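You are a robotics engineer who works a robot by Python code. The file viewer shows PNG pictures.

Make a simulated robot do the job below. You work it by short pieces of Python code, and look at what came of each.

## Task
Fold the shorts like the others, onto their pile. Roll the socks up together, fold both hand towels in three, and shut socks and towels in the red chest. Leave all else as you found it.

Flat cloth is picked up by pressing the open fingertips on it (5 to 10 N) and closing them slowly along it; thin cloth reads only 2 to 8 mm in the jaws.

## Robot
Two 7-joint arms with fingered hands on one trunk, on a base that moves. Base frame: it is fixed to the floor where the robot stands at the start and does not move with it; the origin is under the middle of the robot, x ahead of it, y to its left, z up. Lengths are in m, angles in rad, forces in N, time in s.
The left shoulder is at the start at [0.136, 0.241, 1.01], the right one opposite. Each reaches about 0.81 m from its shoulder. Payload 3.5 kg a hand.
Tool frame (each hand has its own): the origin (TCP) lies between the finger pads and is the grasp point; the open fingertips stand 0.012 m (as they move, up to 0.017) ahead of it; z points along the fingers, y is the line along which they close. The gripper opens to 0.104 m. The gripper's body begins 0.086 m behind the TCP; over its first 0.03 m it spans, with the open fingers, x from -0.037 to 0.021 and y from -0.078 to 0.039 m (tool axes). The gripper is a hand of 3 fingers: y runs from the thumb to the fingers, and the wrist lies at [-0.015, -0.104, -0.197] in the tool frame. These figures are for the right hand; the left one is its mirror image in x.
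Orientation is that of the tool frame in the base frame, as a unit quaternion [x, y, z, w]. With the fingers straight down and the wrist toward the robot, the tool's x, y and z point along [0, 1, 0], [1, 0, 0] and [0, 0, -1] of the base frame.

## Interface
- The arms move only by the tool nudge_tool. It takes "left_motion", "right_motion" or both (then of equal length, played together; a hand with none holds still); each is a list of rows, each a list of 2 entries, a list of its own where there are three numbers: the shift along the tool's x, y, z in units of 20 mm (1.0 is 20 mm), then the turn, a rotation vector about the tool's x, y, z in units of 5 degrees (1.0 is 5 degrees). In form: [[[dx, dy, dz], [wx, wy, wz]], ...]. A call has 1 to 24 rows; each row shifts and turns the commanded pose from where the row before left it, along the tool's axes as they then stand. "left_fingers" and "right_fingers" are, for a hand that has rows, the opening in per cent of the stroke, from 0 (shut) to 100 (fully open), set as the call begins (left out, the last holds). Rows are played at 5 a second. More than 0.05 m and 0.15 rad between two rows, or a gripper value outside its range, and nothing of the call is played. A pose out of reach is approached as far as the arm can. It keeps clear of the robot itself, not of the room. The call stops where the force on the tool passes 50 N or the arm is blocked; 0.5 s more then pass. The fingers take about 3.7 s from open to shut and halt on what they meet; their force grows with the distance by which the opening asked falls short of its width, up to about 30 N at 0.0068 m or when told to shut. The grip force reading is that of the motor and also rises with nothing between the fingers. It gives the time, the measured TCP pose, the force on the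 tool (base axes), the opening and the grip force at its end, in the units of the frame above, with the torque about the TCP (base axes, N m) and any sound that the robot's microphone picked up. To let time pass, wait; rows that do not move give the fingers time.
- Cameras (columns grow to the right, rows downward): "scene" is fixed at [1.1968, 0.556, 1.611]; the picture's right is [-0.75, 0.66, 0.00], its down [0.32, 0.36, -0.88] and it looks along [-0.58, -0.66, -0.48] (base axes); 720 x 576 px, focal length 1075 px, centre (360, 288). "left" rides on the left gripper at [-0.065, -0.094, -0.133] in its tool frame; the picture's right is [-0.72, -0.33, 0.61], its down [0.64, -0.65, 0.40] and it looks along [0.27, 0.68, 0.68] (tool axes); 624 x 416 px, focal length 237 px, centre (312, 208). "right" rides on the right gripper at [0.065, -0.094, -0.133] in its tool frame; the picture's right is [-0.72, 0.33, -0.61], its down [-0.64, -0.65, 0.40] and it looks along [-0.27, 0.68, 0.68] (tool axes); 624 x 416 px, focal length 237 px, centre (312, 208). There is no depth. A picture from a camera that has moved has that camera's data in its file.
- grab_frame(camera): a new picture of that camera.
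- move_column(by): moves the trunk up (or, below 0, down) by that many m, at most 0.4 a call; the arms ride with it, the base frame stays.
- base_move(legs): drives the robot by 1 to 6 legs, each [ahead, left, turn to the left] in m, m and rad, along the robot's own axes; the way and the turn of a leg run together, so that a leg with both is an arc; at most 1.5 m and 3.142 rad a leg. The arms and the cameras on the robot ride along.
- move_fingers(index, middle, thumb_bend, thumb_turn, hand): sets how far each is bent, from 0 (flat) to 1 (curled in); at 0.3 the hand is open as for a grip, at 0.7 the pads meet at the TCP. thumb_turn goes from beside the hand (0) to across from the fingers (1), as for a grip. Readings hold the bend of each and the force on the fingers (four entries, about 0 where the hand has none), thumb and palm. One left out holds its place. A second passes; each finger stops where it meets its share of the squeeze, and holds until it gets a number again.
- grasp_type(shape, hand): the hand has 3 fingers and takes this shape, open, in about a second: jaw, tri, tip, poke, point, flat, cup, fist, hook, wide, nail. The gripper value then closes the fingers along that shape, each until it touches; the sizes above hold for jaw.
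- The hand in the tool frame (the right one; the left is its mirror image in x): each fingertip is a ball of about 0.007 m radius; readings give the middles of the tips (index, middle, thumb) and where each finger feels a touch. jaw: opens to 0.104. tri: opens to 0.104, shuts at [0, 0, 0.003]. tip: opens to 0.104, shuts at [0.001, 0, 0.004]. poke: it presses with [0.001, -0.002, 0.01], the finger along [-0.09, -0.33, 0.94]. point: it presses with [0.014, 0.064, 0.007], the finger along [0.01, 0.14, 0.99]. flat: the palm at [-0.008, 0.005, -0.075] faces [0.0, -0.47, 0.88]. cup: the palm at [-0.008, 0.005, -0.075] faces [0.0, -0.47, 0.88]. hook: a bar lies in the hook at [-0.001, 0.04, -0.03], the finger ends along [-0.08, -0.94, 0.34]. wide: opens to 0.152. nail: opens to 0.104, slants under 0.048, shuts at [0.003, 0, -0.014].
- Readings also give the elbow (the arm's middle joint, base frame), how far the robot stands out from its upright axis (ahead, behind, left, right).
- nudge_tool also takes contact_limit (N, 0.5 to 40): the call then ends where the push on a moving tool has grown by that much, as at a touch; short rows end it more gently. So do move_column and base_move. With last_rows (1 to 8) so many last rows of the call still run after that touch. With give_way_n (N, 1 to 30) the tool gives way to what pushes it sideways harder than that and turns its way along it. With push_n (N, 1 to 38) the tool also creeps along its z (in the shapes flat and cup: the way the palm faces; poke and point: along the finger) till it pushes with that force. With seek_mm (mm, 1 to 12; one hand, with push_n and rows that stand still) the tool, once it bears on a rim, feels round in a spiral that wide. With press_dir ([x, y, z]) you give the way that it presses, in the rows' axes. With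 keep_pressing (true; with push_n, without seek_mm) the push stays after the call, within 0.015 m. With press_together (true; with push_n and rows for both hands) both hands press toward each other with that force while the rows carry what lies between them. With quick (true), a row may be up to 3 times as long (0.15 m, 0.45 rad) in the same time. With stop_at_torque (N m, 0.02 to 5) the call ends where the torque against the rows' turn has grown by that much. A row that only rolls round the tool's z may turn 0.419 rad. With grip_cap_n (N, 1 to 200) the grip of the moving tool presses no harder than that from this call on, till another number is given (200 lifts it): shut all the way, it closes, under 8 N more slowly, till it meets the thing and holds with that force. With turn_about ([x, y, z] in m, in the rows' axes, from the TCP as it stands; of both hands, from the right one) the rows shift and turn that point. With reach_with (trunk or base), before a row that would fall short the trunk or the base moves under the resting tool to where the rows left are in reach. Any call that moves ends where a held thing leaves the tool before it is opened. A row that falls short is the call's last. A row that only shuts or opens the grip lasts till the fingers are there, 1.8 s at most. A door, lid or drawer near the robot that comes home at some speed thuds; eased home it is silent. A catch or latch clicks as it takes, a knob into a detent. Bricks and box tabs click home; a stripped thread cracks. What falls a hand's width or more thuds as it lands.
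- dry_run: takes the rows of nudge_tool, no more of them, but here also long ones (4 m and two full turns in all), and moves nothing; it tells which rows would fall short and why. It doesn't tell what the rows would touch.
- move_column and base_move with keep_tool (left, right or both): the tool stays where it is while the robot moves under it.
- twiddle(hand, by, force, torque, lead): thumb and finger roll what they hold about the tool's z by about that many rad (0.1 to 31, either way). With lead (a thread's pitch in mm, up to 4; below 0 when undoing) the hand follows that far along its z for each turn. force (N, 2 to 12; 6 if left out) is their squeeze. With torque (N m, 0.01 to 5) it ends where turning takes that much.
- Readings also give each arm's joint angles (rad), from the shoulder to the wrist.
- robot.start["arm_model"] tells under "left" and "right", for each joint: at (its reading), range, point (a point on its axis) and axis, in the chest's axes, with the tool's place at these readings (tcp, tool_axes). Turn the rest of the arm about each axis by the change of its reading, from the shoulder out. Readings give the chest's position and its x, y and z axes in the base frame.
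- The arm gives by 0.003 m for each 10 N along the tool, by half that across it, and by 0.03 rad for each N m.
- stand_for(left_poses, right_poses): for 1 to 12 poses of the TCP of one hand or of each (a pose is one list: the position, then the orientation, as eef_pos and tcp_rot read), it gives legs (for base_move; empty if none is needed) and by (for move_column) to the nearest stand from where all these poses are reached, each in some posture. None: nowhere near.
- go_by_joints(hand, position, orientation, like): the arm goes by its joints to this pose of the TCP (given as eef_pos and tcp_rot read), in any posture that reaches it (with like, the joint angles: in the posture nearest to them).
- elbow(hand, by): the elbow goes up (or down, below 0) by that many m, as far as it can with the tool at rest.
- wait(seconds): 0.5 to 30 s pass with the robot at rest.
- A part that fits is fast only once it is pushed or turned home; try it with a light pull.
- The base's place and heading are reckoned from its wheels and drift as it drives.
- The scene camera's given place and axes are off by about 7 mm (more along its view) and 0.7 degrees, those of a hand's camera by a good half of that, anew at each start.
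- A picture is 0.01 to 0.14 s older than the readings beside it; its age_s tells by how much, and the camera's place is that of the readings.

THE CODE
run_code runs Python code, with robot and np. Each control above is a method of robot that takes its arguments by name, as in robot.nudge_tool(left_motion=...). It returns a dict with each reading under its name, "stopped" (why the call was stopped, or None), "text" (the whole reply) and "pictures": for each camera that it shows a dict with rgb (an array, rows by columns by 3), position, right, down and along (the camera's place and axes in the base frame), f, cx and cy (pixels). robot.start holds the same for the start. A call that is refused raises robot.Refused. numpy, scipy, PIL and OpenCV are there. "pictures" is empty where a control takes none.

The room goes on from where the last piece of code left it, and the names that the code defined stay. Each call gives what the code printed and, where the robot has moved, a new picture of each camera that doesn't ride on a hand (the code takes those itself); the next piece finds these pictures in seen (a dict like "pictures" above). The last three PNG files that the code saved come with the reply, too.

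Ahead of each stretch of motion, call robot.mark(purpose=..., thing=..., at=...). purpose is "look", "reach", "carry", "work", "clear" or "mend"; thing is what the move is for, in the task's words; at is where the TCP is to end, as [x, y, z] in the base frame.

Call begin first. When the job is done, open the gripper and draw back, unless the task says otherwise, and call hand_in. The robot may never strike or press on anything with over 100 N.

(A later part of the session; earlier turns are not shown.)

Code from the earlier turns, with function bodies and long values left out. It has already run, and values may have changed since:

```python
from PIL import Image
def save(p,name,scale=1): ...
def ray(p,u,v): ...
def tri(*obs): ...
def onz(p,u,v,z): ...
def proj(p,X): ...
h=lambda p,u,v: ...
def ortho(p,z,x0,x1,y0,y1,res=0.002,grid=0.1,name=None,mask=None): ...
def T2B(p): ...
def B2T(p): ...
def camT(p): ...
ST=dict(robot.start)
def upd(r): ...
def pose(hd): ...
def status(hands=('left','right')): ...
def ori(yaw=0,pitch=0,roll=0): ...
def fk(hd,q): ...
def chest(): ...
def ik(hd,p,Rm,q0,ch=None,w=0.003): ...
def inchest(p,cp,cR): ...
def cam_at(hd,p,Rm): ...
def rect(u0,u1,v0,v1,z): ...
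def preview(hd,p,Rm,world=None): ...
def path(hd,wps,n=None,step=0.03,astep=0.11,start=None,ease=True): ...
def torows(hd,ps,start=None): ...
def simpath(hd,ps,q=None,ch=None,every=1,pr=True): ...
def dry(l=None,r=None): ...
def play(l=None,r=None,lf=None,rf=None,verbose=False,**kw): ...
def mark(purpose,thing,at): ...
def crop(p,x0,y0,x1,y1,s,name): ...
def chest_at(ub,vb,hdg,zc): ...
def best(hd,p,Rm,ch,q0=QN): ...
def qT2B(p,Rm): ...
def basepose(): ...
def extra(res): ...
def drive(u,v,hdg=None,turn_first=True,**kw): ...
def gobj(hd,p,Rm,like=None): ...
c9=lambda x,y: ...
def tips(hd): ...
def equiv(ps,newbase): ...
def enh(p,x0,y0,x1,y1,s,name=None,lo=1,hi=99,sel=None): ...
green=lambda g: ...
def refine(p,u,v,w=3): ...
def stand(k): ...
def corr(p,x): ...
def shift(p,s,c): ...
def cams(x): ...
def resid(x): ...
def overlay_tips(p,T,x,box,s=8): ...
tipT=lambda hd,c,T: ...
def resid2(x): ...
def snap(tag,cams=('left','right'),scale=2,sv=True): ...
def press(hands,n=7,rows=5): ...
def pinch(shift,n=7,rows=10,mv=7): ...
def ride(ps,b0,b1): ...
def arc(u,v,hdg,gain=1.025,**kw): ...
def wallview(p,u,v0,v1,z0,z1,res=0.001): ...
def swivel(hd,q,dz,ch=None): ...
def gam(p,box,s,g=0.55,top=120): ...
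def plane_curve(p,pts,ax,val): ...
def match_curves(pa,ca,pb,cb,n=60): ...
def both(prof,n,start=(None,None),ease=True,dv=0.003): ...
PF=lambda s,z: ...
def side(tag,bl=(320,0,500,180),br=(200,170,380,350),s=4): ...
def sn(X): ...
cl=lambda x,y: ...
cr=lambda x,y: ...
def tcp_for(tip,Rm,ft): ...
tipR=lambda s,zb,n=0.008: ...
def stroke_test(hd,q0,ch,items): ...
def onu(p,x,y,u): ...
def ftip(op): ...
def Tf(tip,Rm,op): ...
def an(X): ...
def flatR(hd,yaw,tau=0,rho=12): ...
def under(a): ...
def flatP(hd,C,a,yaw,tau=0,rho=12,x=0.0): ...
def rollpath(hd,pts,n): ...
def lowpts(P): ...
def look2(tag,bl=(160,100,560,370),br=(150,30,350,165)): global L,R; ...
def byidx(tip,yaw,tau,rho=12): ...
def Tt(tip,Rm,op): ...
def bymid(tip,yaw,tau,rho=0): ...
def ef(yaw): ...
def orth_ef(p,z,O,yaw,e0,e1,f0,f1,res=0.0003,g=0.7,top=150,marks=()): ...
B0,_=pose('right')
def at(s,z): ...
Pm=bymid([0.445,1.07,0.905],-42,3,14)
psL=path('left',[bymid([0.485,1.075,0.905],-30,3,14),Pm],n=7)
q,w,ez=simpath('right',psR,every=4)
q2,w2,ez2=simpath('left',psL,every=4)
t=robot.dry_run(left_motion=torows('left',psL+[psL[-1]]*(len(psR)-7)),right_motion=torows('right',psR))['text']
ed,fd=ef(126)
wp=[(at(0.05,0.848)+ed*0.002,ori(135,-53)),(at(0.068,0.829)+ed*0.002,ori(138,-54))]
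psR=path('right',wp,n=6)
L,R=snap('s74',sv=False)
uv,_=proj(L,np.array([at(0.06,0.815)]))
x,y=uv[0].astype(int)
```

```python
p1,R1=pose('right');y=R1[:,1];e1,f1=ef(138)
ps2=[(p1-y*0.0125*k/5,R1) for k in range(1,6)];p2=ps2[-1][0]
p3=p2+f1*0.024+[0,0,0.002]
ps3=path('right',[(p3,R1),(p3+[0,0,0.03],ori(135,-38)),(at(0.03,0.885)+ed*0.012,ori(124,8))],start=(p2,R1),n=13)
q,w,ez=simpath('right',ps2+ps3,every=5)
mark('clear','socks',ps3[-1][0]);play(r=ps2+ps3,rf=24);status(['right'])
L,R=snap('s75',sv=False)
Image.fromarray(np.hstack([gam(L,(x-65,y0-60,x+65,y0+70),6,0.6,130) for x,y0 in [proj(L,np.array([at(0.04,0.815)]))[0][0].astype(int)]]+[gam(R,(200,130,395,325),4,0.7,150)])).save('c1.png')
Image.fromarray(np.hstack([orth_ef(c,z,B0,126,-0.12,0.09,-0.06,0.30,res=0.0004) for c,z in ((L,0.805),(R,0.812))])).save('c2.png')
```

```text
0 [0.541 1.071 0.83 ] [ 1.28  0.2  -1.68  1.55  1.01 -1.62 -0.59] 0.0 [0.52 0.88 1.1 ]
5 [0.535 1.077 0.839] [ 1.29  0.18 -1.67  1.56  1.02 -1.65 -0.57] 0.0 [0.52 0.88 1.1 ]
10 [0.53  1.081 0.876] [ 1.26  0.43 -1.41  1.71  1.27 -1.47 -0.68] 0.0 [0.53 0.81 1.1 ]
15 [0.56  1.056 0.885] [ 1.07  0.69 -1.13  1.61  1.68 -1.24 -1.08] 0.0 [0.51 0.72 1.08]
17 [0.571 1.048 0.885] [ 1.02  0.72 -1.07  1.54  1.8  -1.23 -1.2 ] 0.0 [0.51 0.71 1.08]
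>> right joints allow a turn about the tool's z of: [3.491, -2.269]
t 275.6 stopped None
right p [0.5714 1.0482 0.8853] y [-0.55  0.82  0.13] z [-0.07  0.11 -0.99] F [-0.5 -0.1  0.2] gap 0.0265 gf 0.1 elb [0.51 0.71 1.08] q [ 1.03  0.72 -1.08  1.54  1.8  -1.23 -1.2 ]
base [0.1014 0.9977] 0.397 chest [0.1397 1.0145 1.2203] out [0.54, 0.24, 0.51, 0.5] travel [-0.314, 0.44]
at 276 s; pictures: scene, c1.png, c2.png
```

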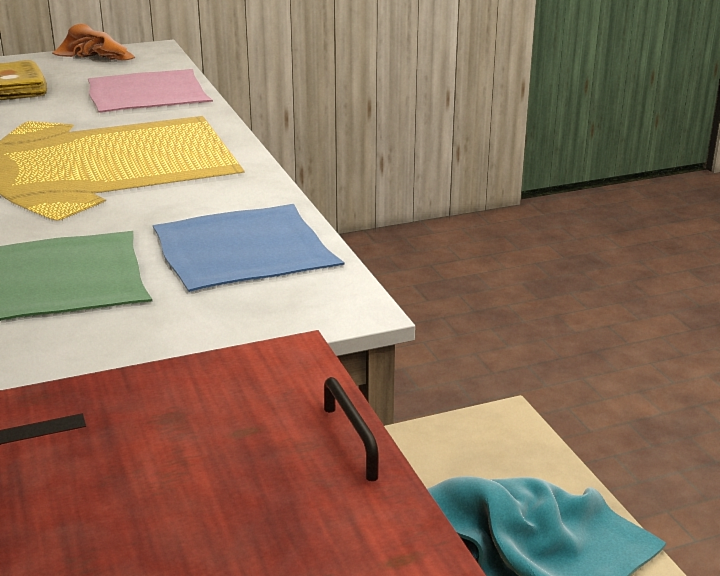

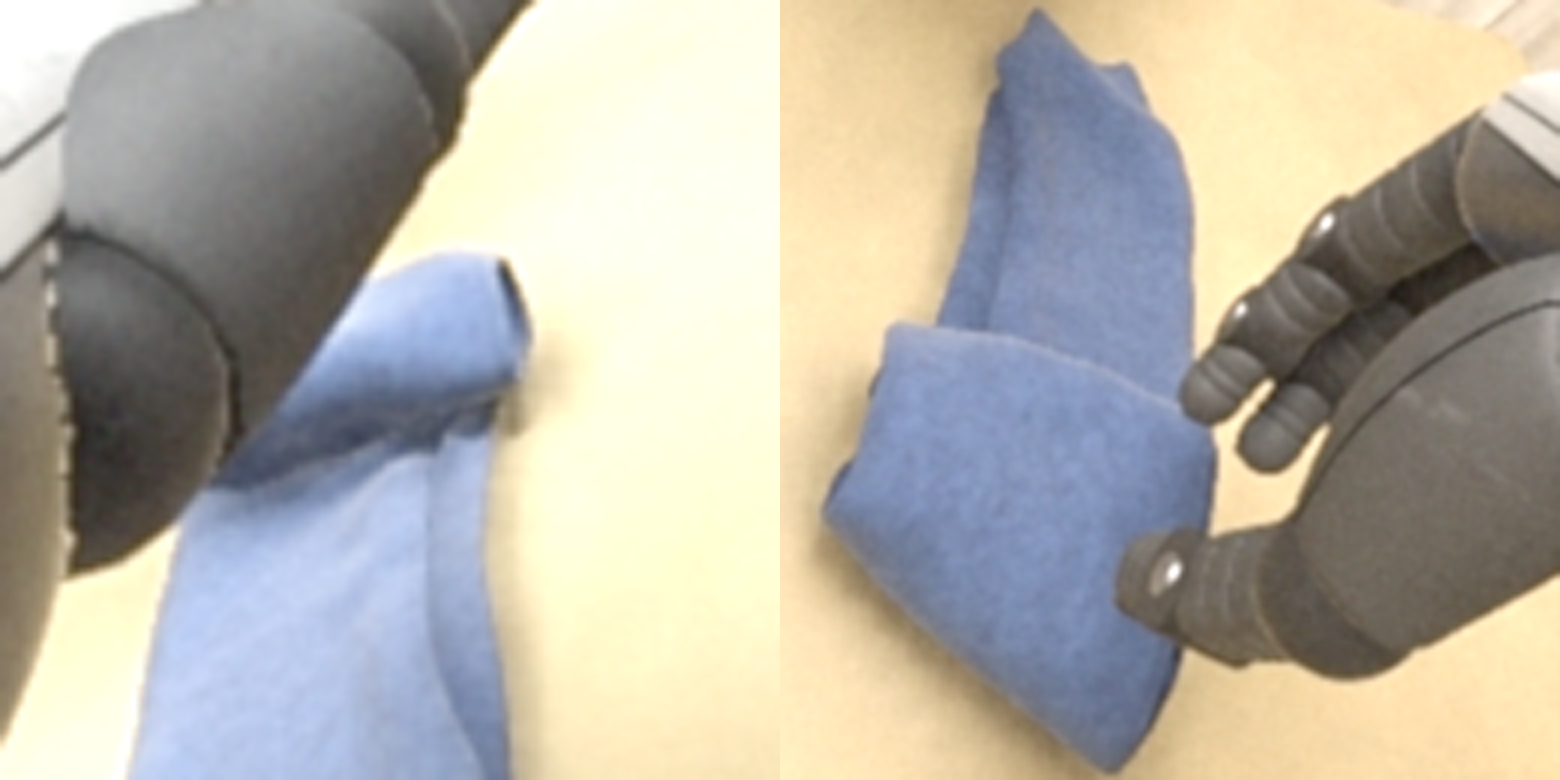

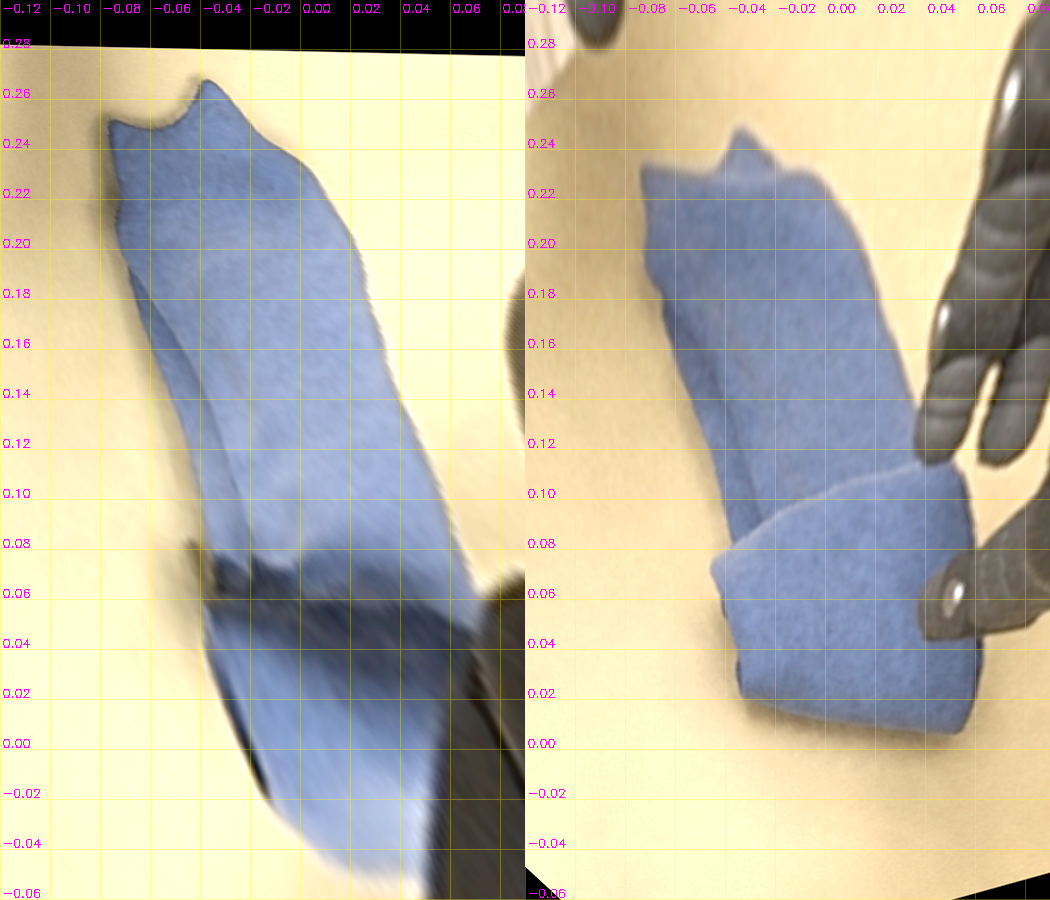

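```python
def efp(e,f,z): return np.array([B0[0],B0[1],z])+ed*e+fd*f
def bite(th,yaw,op=36,p0=22,p1=36,adv=0.008):
    _,ff=ef(yaw);R0=ori(yaw,p0);pa=Tt(th,R0,op)
    ps=path('right',[(pa-ff*0.008+[0,0,0.022],ori(yaw,p0+4)),(pa,R0)],n=7)
    q,w,ez=simpath('right',ps,pr=False);assert w<0.003
    mark('reach','socks',Tt(th,ori(yaw,p1),0));play(r=ps,rf=op);print(tips('right'),B2T(ST['right_ft_force']))
    n=int(np.ceil(op/5.4))
    ps=[(Tt(th+ff*adv*k/n,ori(yaw,p0+(p1-p0)*k/n),max(0,op-5.4*k)),ori(yaw,p0+(p1-p0)*k/n)) for k in range(1,n+1)];ps+=[ps[-1]]
    play(r=ps,rf=0);status(['right']);print(ST['right_fingertips'])
def look3(tag,P,zr=0.812):
    global L,R
    L,R=snap(tag,sv=False);x,y0=proj(L,np.array([P]))[0][0].astype(int);x=np.clip(x,65,559);y0=np.clip(y0,60,346)
    Image.fromarray(np.hstack([gam(L,(x-65,y0-60,x+65,y0+70),6,0.6,130),gam(R,(200,140,395,335),4,0.7,150)])).save('c1.png')
    Image.fromarray(np.hstack([orth_ef(c,z,B0,126,-0.14,0.09,-0.04,0.30,res=0.0005) for c,z in ((L,0.805),(R,zr))])).save('c2.png')
bite(efp(0.011,0.003,0.8112),122)
look3('s76',efp(0,0.04,0.815))
```

```text
>> right joints allow a turn about the tool's z of: [0.873, -1.745]
[[0.5545 1.0634 0.8291]
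 [0.5691 1.0727 0.8289]
 [0.5873 1.0241 0.8108]] [-0.102 -1.204  0.7  ]
>> right joints allow a turn about the tool's z of: [1.222, -1.222]
t 279.6 stopped None
right p [0.5789 1.0363 0.8204] y [-0.42  0.68  0.59] z [-0.31  0.5  -0.81] F [-1.5  0.2  5. ] gap 0.0 gf 29.9 elb [0.47 0.74 1.02] q [ 0.8   0.56 -0.88  0.94  2.22 -1.42 -1.86]
base [0.1014 0.9977] 0.397 chest [0.1393 1.0147 1.2204] out [0.55, 0.24, 0.51, 0.46] travel [-0.314, 0.44]
[[0.0046, 0.0072, 0.005], [-0.0097, 0.0088, 0.0062], [0.0001, -0.0098, 0.003]]
at 280 s; pictures: scene, c1.png, c2.png
```

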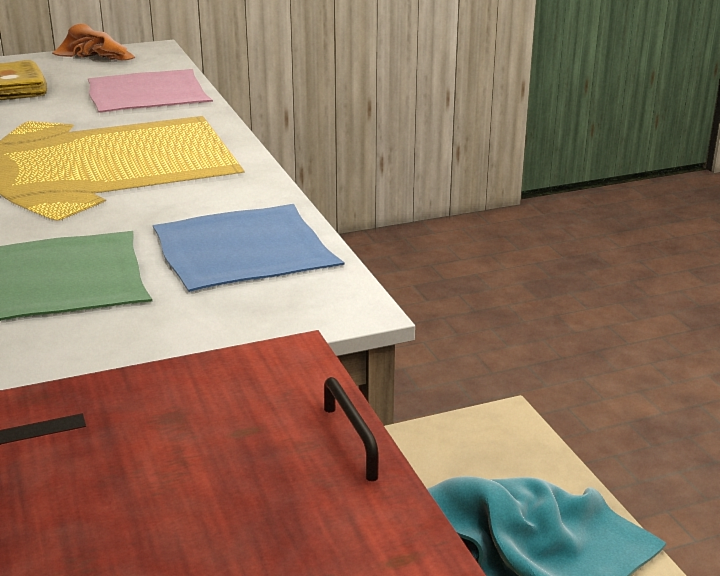

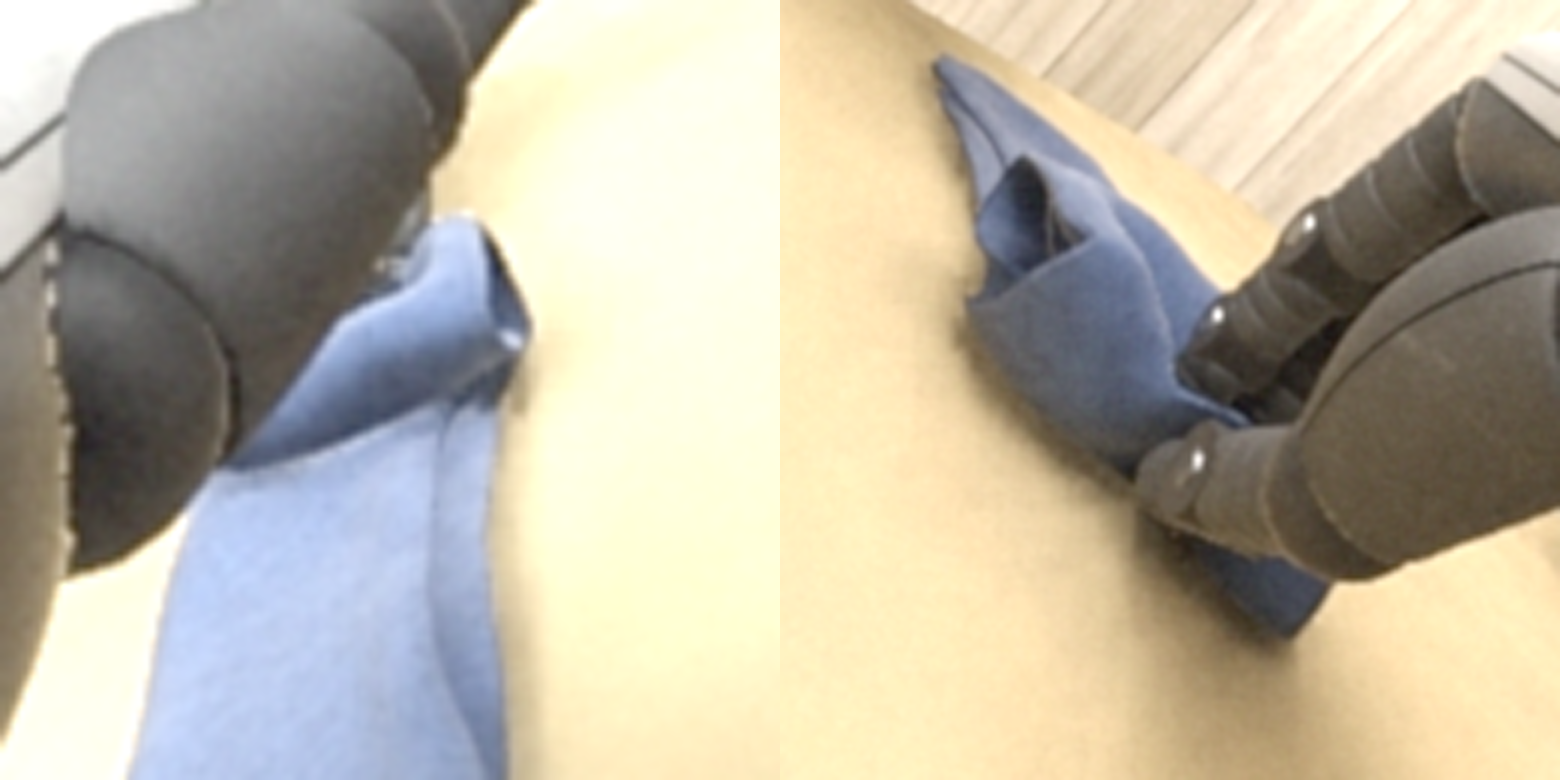

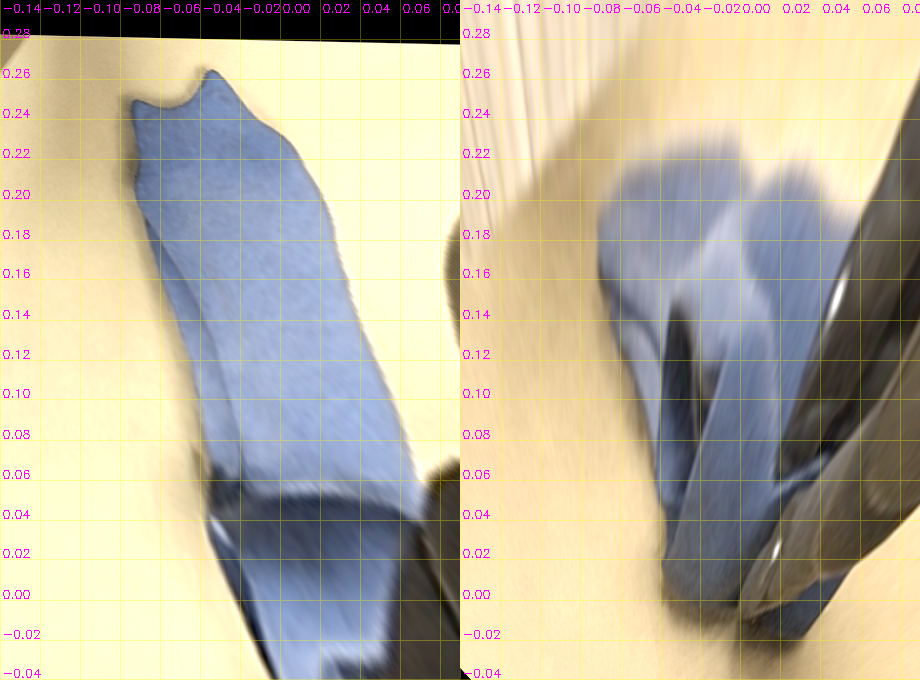

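```python
def flip(yaw0,yaw1,dirn,drag,width=0.056,de=0.0,psL=None):
    P0,_=pose('right');ee,ff=ef(dirn)
    def a(s,z,k): return np.array([P0[0],P0[1],z])+ff*s+ee*de*k
    d=drag;w=width
    wp=[(a(0.15*w-0.35*d,0.845,0),ori(yaw0+0.12*(yaw1-yaw0),20)),(a(0.7*w-0.9*d,0.805+w+0.002,0.3),ori(yaw0+0.35*(yaw1-yaw0),-6)),(a(1.05*w-d,0.805+w+0.004,0.6),ori(yaw0+0.6*(yaw1-yaw0),-32)),(a(1.4*w-d,0.805+w-0.004,0.8),ori(yaw0+0.8*(yaw1-yaw0),-48)),(a(1.75*w-d,0.848,1),ori(yaw0+0.93*(yaw1-yaw0),-53)),(a(2.03*w-d,0.831,1),ori(yaw1,-54))]
    ps=path('right',wp,astep=0.125);q,wo,ez=simpath('right',ps,every=6);assert wo<0.003
    kw=dict(right_motion=torows('right',ps))
    if psL: kw['left_motion']=torows('left',psL+[psL[-1]]*(len(ps)-len(psL)))
    t=robot.dry_run(**kw)['text'];print(t);assert 'every row' in t
    mark('work','socks',ps[-1][0]);play(l=psL,r=ps);status(['right'])
Pm=bymid([0.405,1.085,0.91],-42,2,18)
flip(122,148,136,0.05,psL=path('left',[Pm],n=5))
look3('s77',pose('right')[0]-[0,0,0.01],0.818)
```

```text
0 [0.58  1.035 0.824] [ 0.81  0.58 -0.89  0.99  2.2  -1.4  -1.83] 0.0 [0.48 0.74 1.03]
6 [0.584 1.032 0.862] [ 1.07  0.68 -1.15  1.49  1.68 -1.31 -1.24] 0.0 [0.51 0.73 1.08]
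12 [0.566 1.049 0.862] [ 1.26  0.42 -1.48  1.68  1.12 -1.57 -0.81] 0.0 [0.53 0.81 1.1 ]
16 [0.533 1.081 0.831] [ 1.24  0.2  -1.66  1.61  0.92 -1.65 -0.71] 0.0 [0.51 0.88 1.08]
every row is in reach
left fingertips at the last pose, as now bent (base frame): [[0.721, 0.885, 0.917], [0.745, 0.886, 0.909], [0.676, 0.912, 0.929]]
right fingertips at the last pose, as now bent (base frame): [[0.86, 0.835, 0.819], [0.876, 0.848, 0.819], [0.87, 0.832, 0.834]]
>> left joints allow a turn about the tool's z of: [3.142, -0.349] | right joints allow a turn about the tool's z of: [1.222, -1.396]
t 284.0 stopped None
right p [0.5332 1.0801 0.8277] y [-0.5   0.3  -0.81] z [ 0.69 -0.43 -0.58] F [ 0.4 -0.5  0.6] gap 0.0 gf 29.8 elb [0.51 0.88 1.09] q [ 1.25  0.19 -1.69  1.6   0.94 -1.63 -0.7 ]
base [0.1014 0.9977] 0.397 chest [0.1398 1.0145 1.2201] out [0.45, 0.24, 0.54, 0.33] travel [-0.314, 0.44]
at 284 s; pictures: scene, c1.png, c2.png
```

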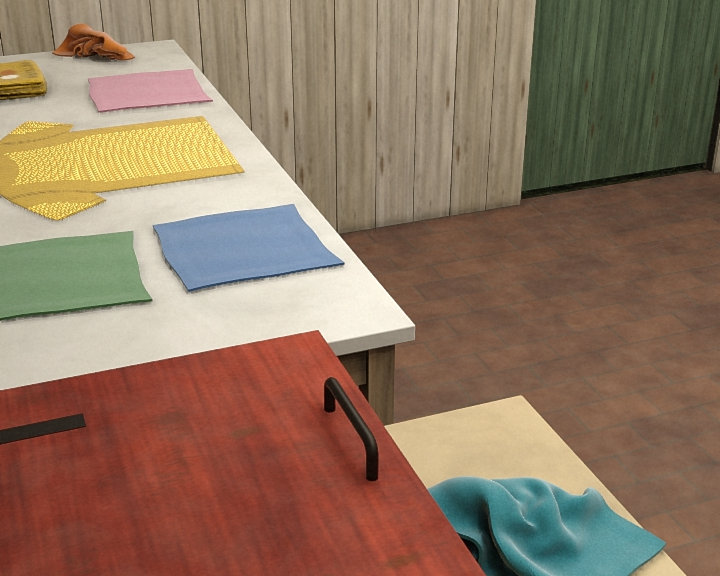

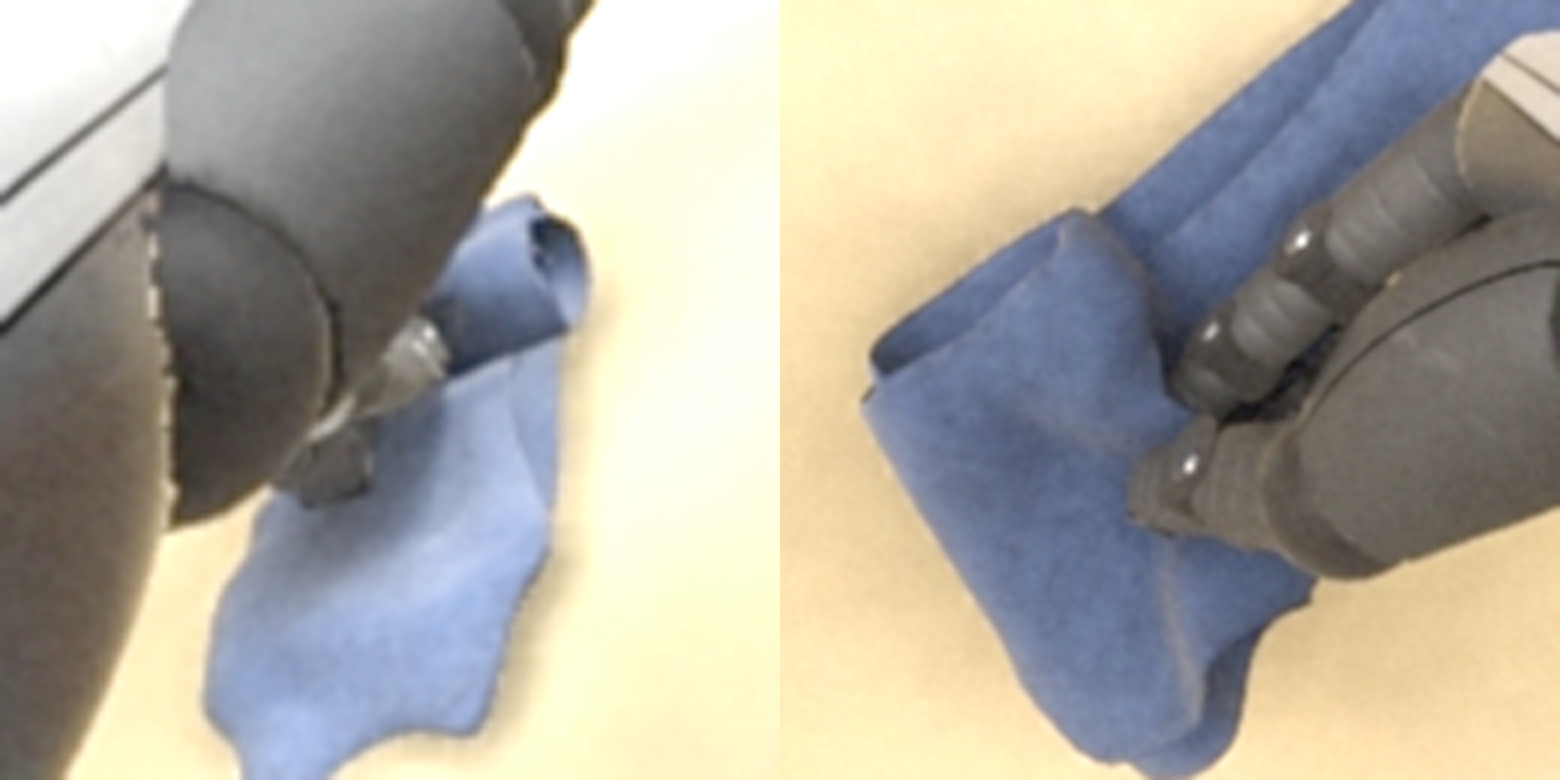

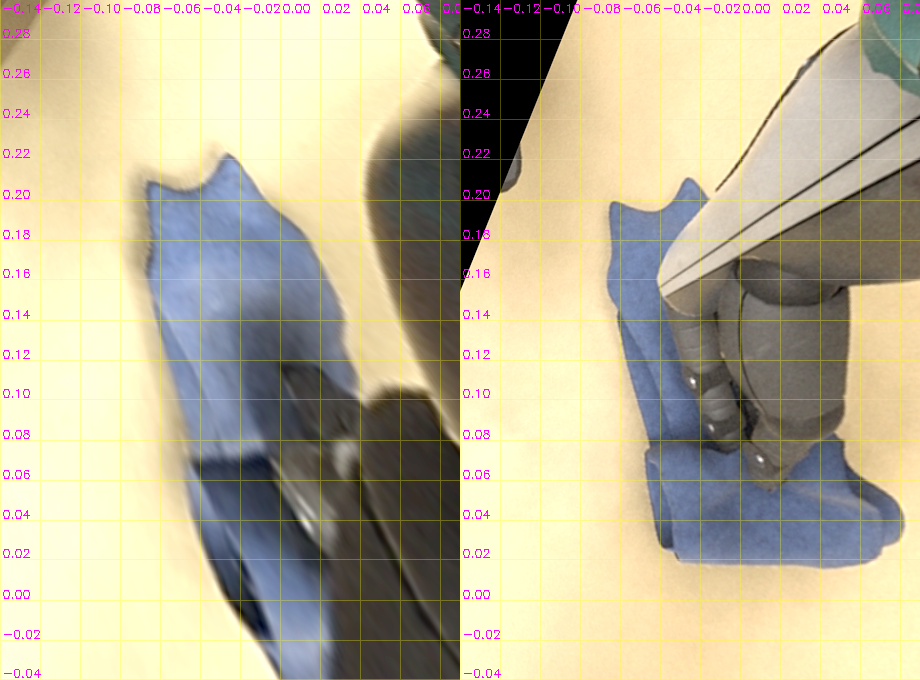

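```python
def release(yaw,yaw_next,Pnext,op=24):
    p1,R1=pose('right');y=R1[:,1];e1,f1=ef(yaw)
    ps2=[(p1-y*(op*0.00052)*k/5+[0,0,0.0004*k],R1) for k in range(1,6)];p2=ps2[-1][0]
    p3=p2+f1*0.024+[0,0,0.003]
    ps3=path('right',[(p3,R1),(p3+[0,0,0.032],ori(yaw-3,-38)),(Pnext,ori(yaw_next,8))],start=(p2,R1),n=13)
    q,w,ez=simpath('right',ps2+ps3,pr=False);assert w<0.003
    mark('clear','socks',Pnext);play(r=ps2+ps3,rf=op);status(['right'])
release(148,132,efp(0.012,0.04,0.888))
look3('s78',efp(0,0.05,0.815))
```

```text
>> right joints allow a turn about the tool's z of: [2.618, -2.094]
t 287.9 stopped None
right p [0.5653 1.0553 0.888 ] y [-0.66  0.73  0.14] z [-0.09  0.11 -0.99] F [-0.2  0.2  0.3] gap 0.0235 gf 0.1 elb [0.51 0.73 1.07] q [ 1.03  0.64 -1.04  1.47  1.81 -1.36 -1.31]
base [0.1014 0.9977] 0.397 chest [0.1399 1.0145 1.2201] out [0.56, 0.24, 0.54, 0.48] travel [-0.314, 0.44]
at 288 s; pictures: scene, c1.png, c2.png
```

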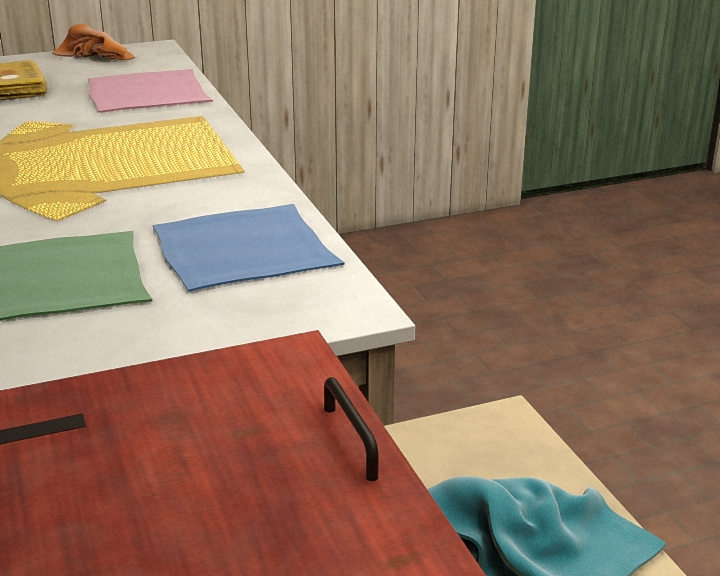

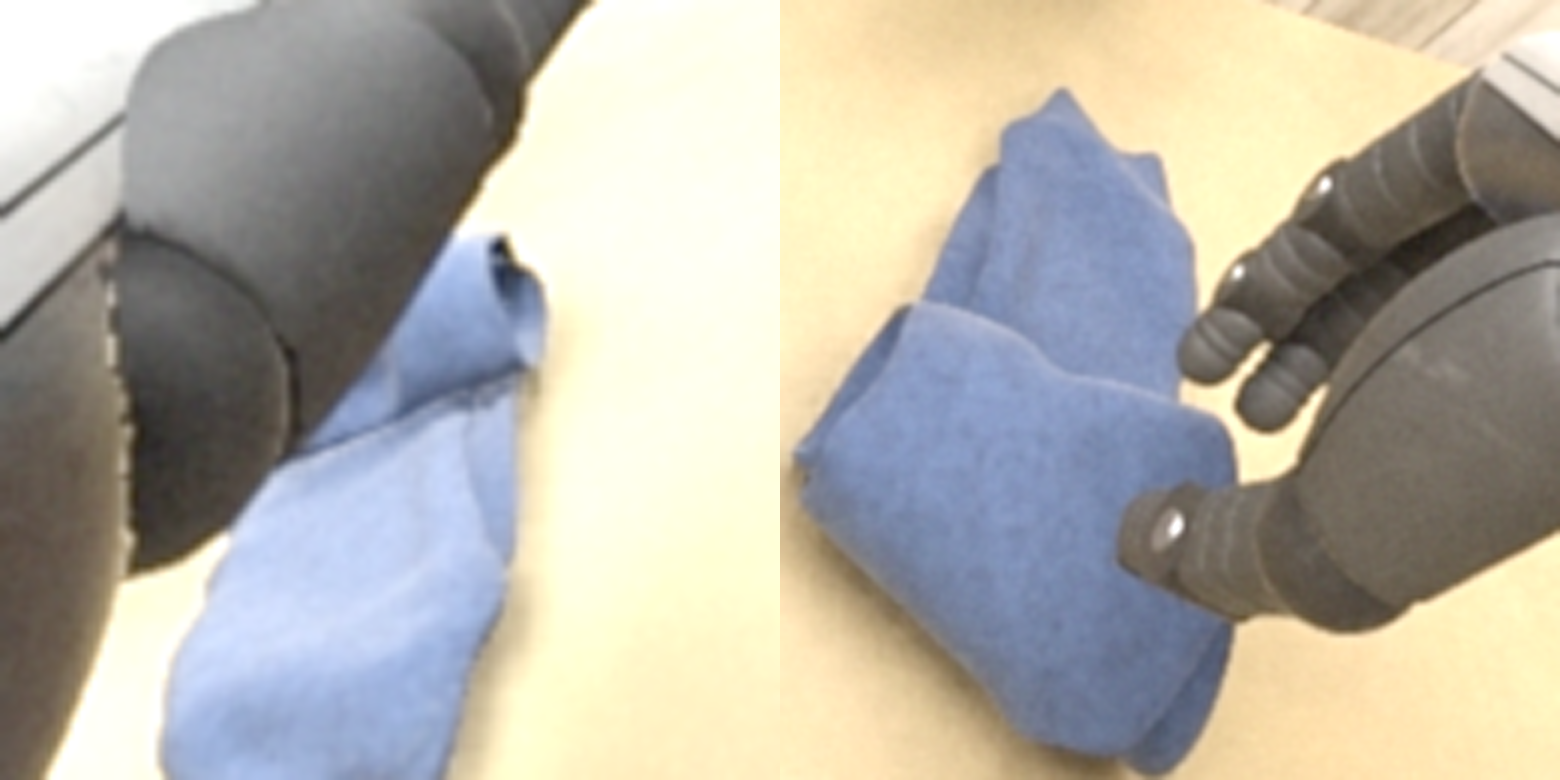

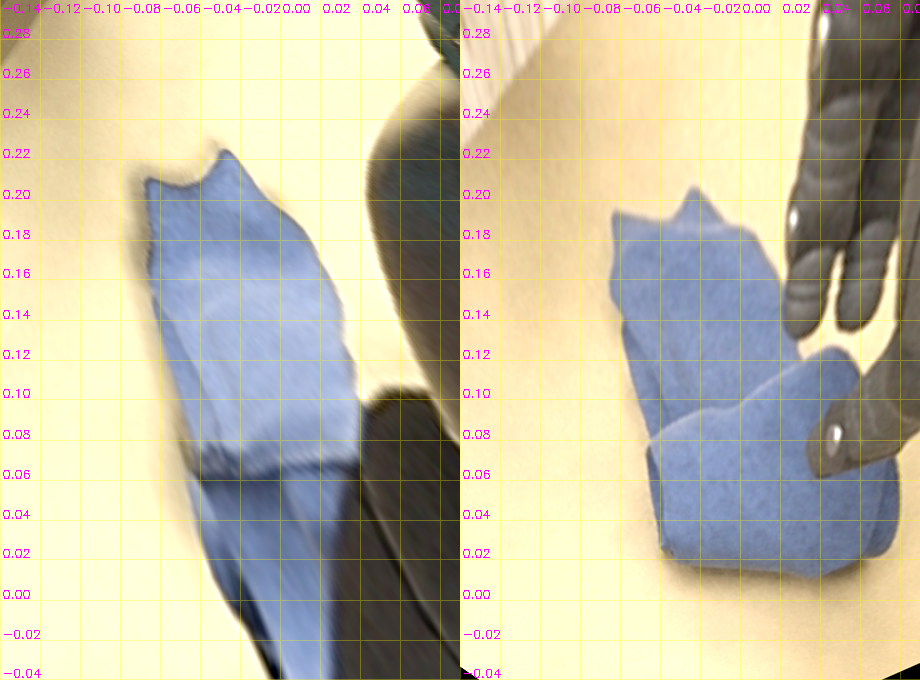

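```python
bite(efp(0.006,0.005,0.8112),128,op=40,p0=25,p1=36)
look3('s79',efp(0,0.04,0.815))
a=np.array(Image.open('c1.png'))
flip(128,148,139,0.052,width=0.059,de=-0.004)
look3('s80',pose('right')[0]-[0,0,0.01],0.82)
Image.fromarray(np.vstack([a,np.array(Image.open('c1.png'))])).save('c1.png')
```

```text
>> right joints allow a turn about the tool's z of: [1.047, -1.571]
[[0.5449 1.0602 0.8336]
 [0.5567 1.0716 0.8341]
 [0.5815 1.0241 0.8098]] [ 0.0528 -1.0427  1.3   ]
>> right joints allow a turn about the tool's z of: [1.222, -1.047]
t 291.8 stopped None
right p [0.5737 1.0337 0.8207] y [-0.5   0.63  0.59] z [-0.36  0.47 -0.81] F [-1.1  0.5  7.2] gap 0.0061 gf 30.3 elb [0.48 0.76 1.02] q [ 0.85  0.5  -0.87  0.83  2.16 -1.55 -1.92]
base [0.1014 0.9977] 0.397 chest [0.1391 1.0146 1.2204] out [0.57, 0.24, 0.54, 0.44] travel [-0.314, 0.44]
[[0.0062, 0.0115, 0.0042], [-0.0107, 0.0119, 0.0035], [0.001, -0.011, 0.003]]
0 [0.575 1.033 0.824] [ 0.85  0.52 -0.88  0.89  2.14 -1.52 -1.88] 0.0 [0.48 0.76 1.03]
6 [0.578 1.029 0.865] [ 1.05  0.66 -1.09  1.49  1.66 -1.38 -1.29] 0.0 [0.51 0.73 1.08]
12 [0.557 1.044 0.865] [ 1.22  0.43 -1.42  1.73  1.09 -1.63 -0.82] 0.0 [0.53 0.81 1.09]
16 [0.52  1.075 0.831] [ 1.18  0.21 -1.61  1.66  0.87 -1.7  -0.7 ] 0.0 [0.51 0.87 1.07]
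every row is in reach
right fingertips at the last pose, as now bent (base frame): [[0.843, 0.837, 0.816], [0.856, 0.848, 0.815], [0.855, 0.831, 0.834]]
>> right joints allow a turn about the tool's z of: [1.047, -1.396]
t 295.8 stopped None
right p [0.5198 1.0745 0.8275] y [-0.5   0.3  -0.81] z [ 0.69 -0.44 -0.58] F [ 0.4 -0.4  0.5] gap 0.0003 gf 30.1 elb [0.51 0.87 1.08] q [ 1.21  0.2  -1.66  1.65  0.91 -1.68 -0.68]
base [0.1014 0.9977] 0.397 chest [0.1397 1.0144 1.2202] out [0.43, 0.24, 0.54, 0.33] travel [-0.314, 0.44]
at 296 s; pictures: scene, c2.png, c1.png
```

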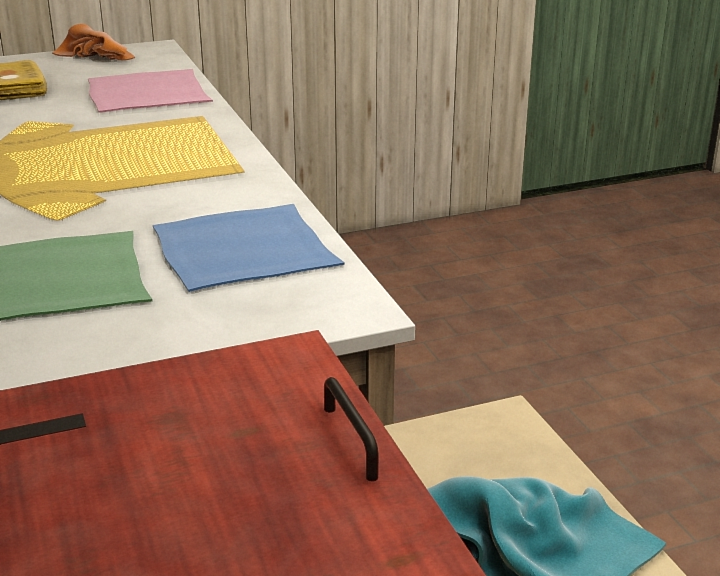

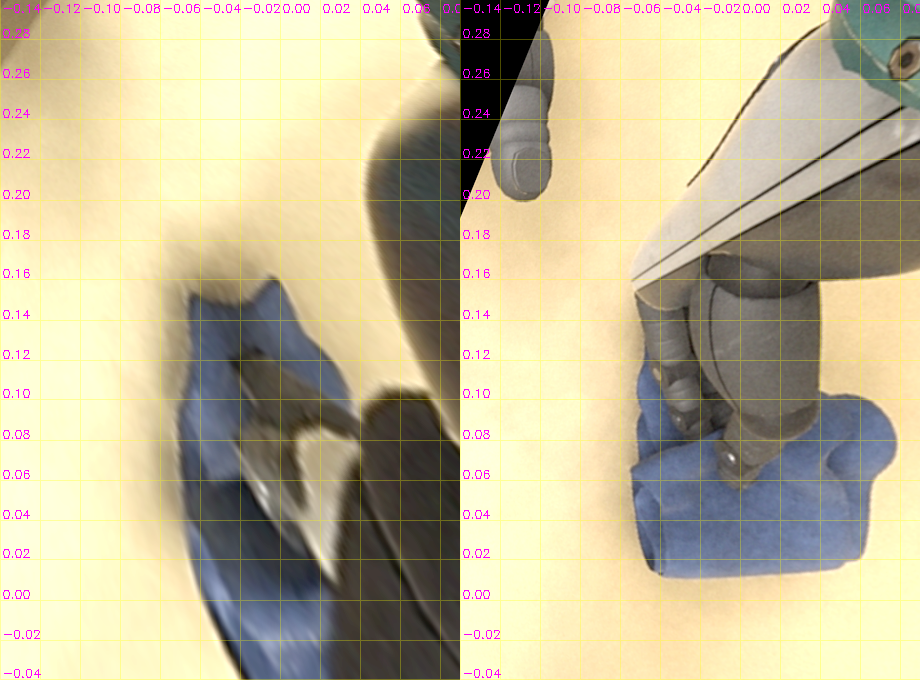

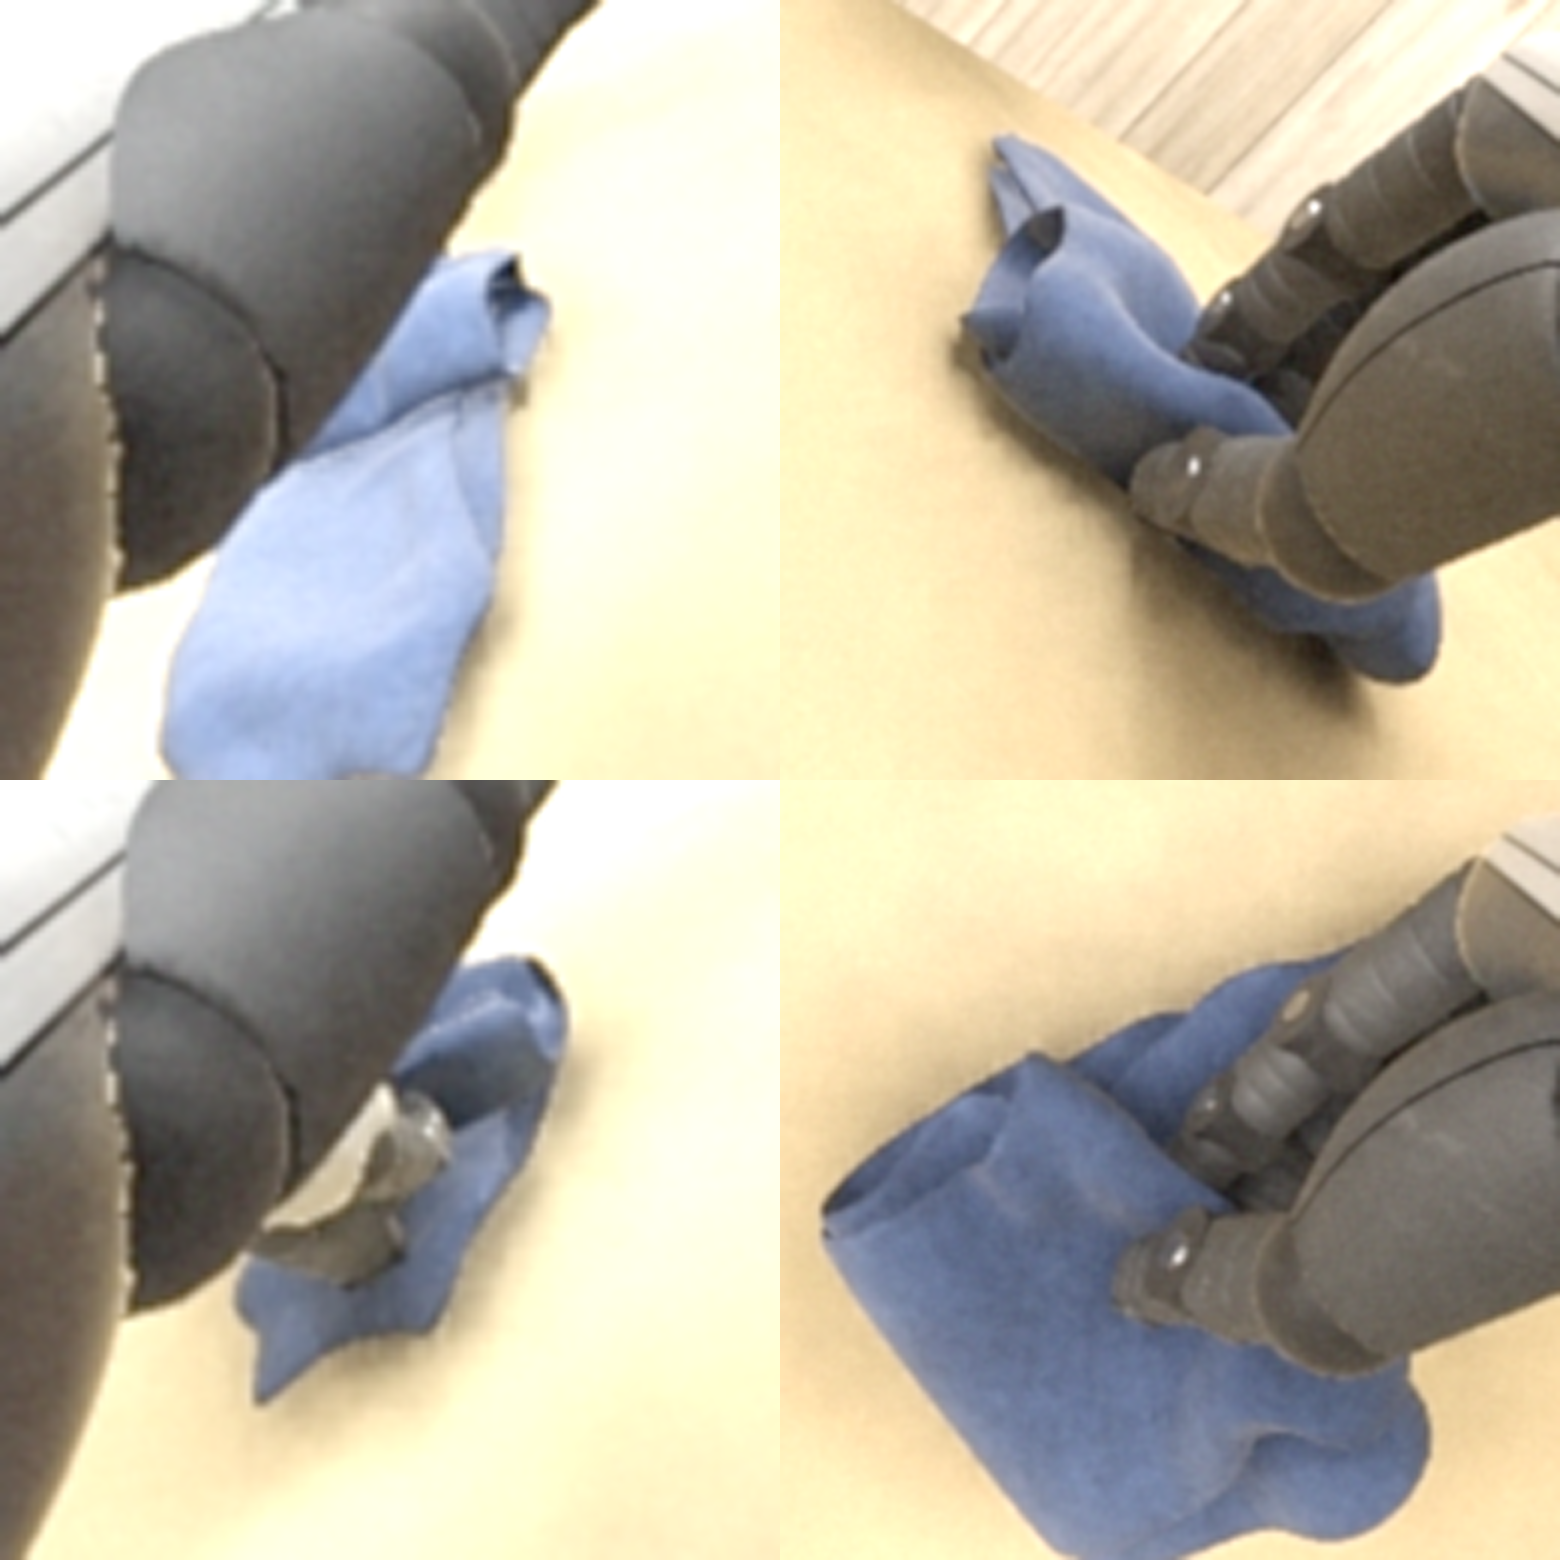

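```python
release(148,134,efp(0.002,0.04,0.892))
look3('s81',efp(0,0.05,0.815))
```

```text
>> right joints allow a turn about the tool's z of: [3.665, -2.094]
t 299.8 stopped None
right p [0.5571 1.0507 0.8919] y [-0.69  0.71  0.14] z [-0.1   0.1  -0.99] F [-0.6  0.1 -0.1] gap 0.0262 gf 0.1 elb [0.51 0.73 1.07] q [ 1.02  0.65 -1.02  1.5   1.79 -1.39 -1.3 ]
base [0.1014 0.9977] 0.397 chest [0.1398 1.0145 1.2203] out [0.56, 0.24, 0.54, 0.48] travel [-0.314, 0.44]
at 300 s; pictures: scene, c1.png, c2.png
```

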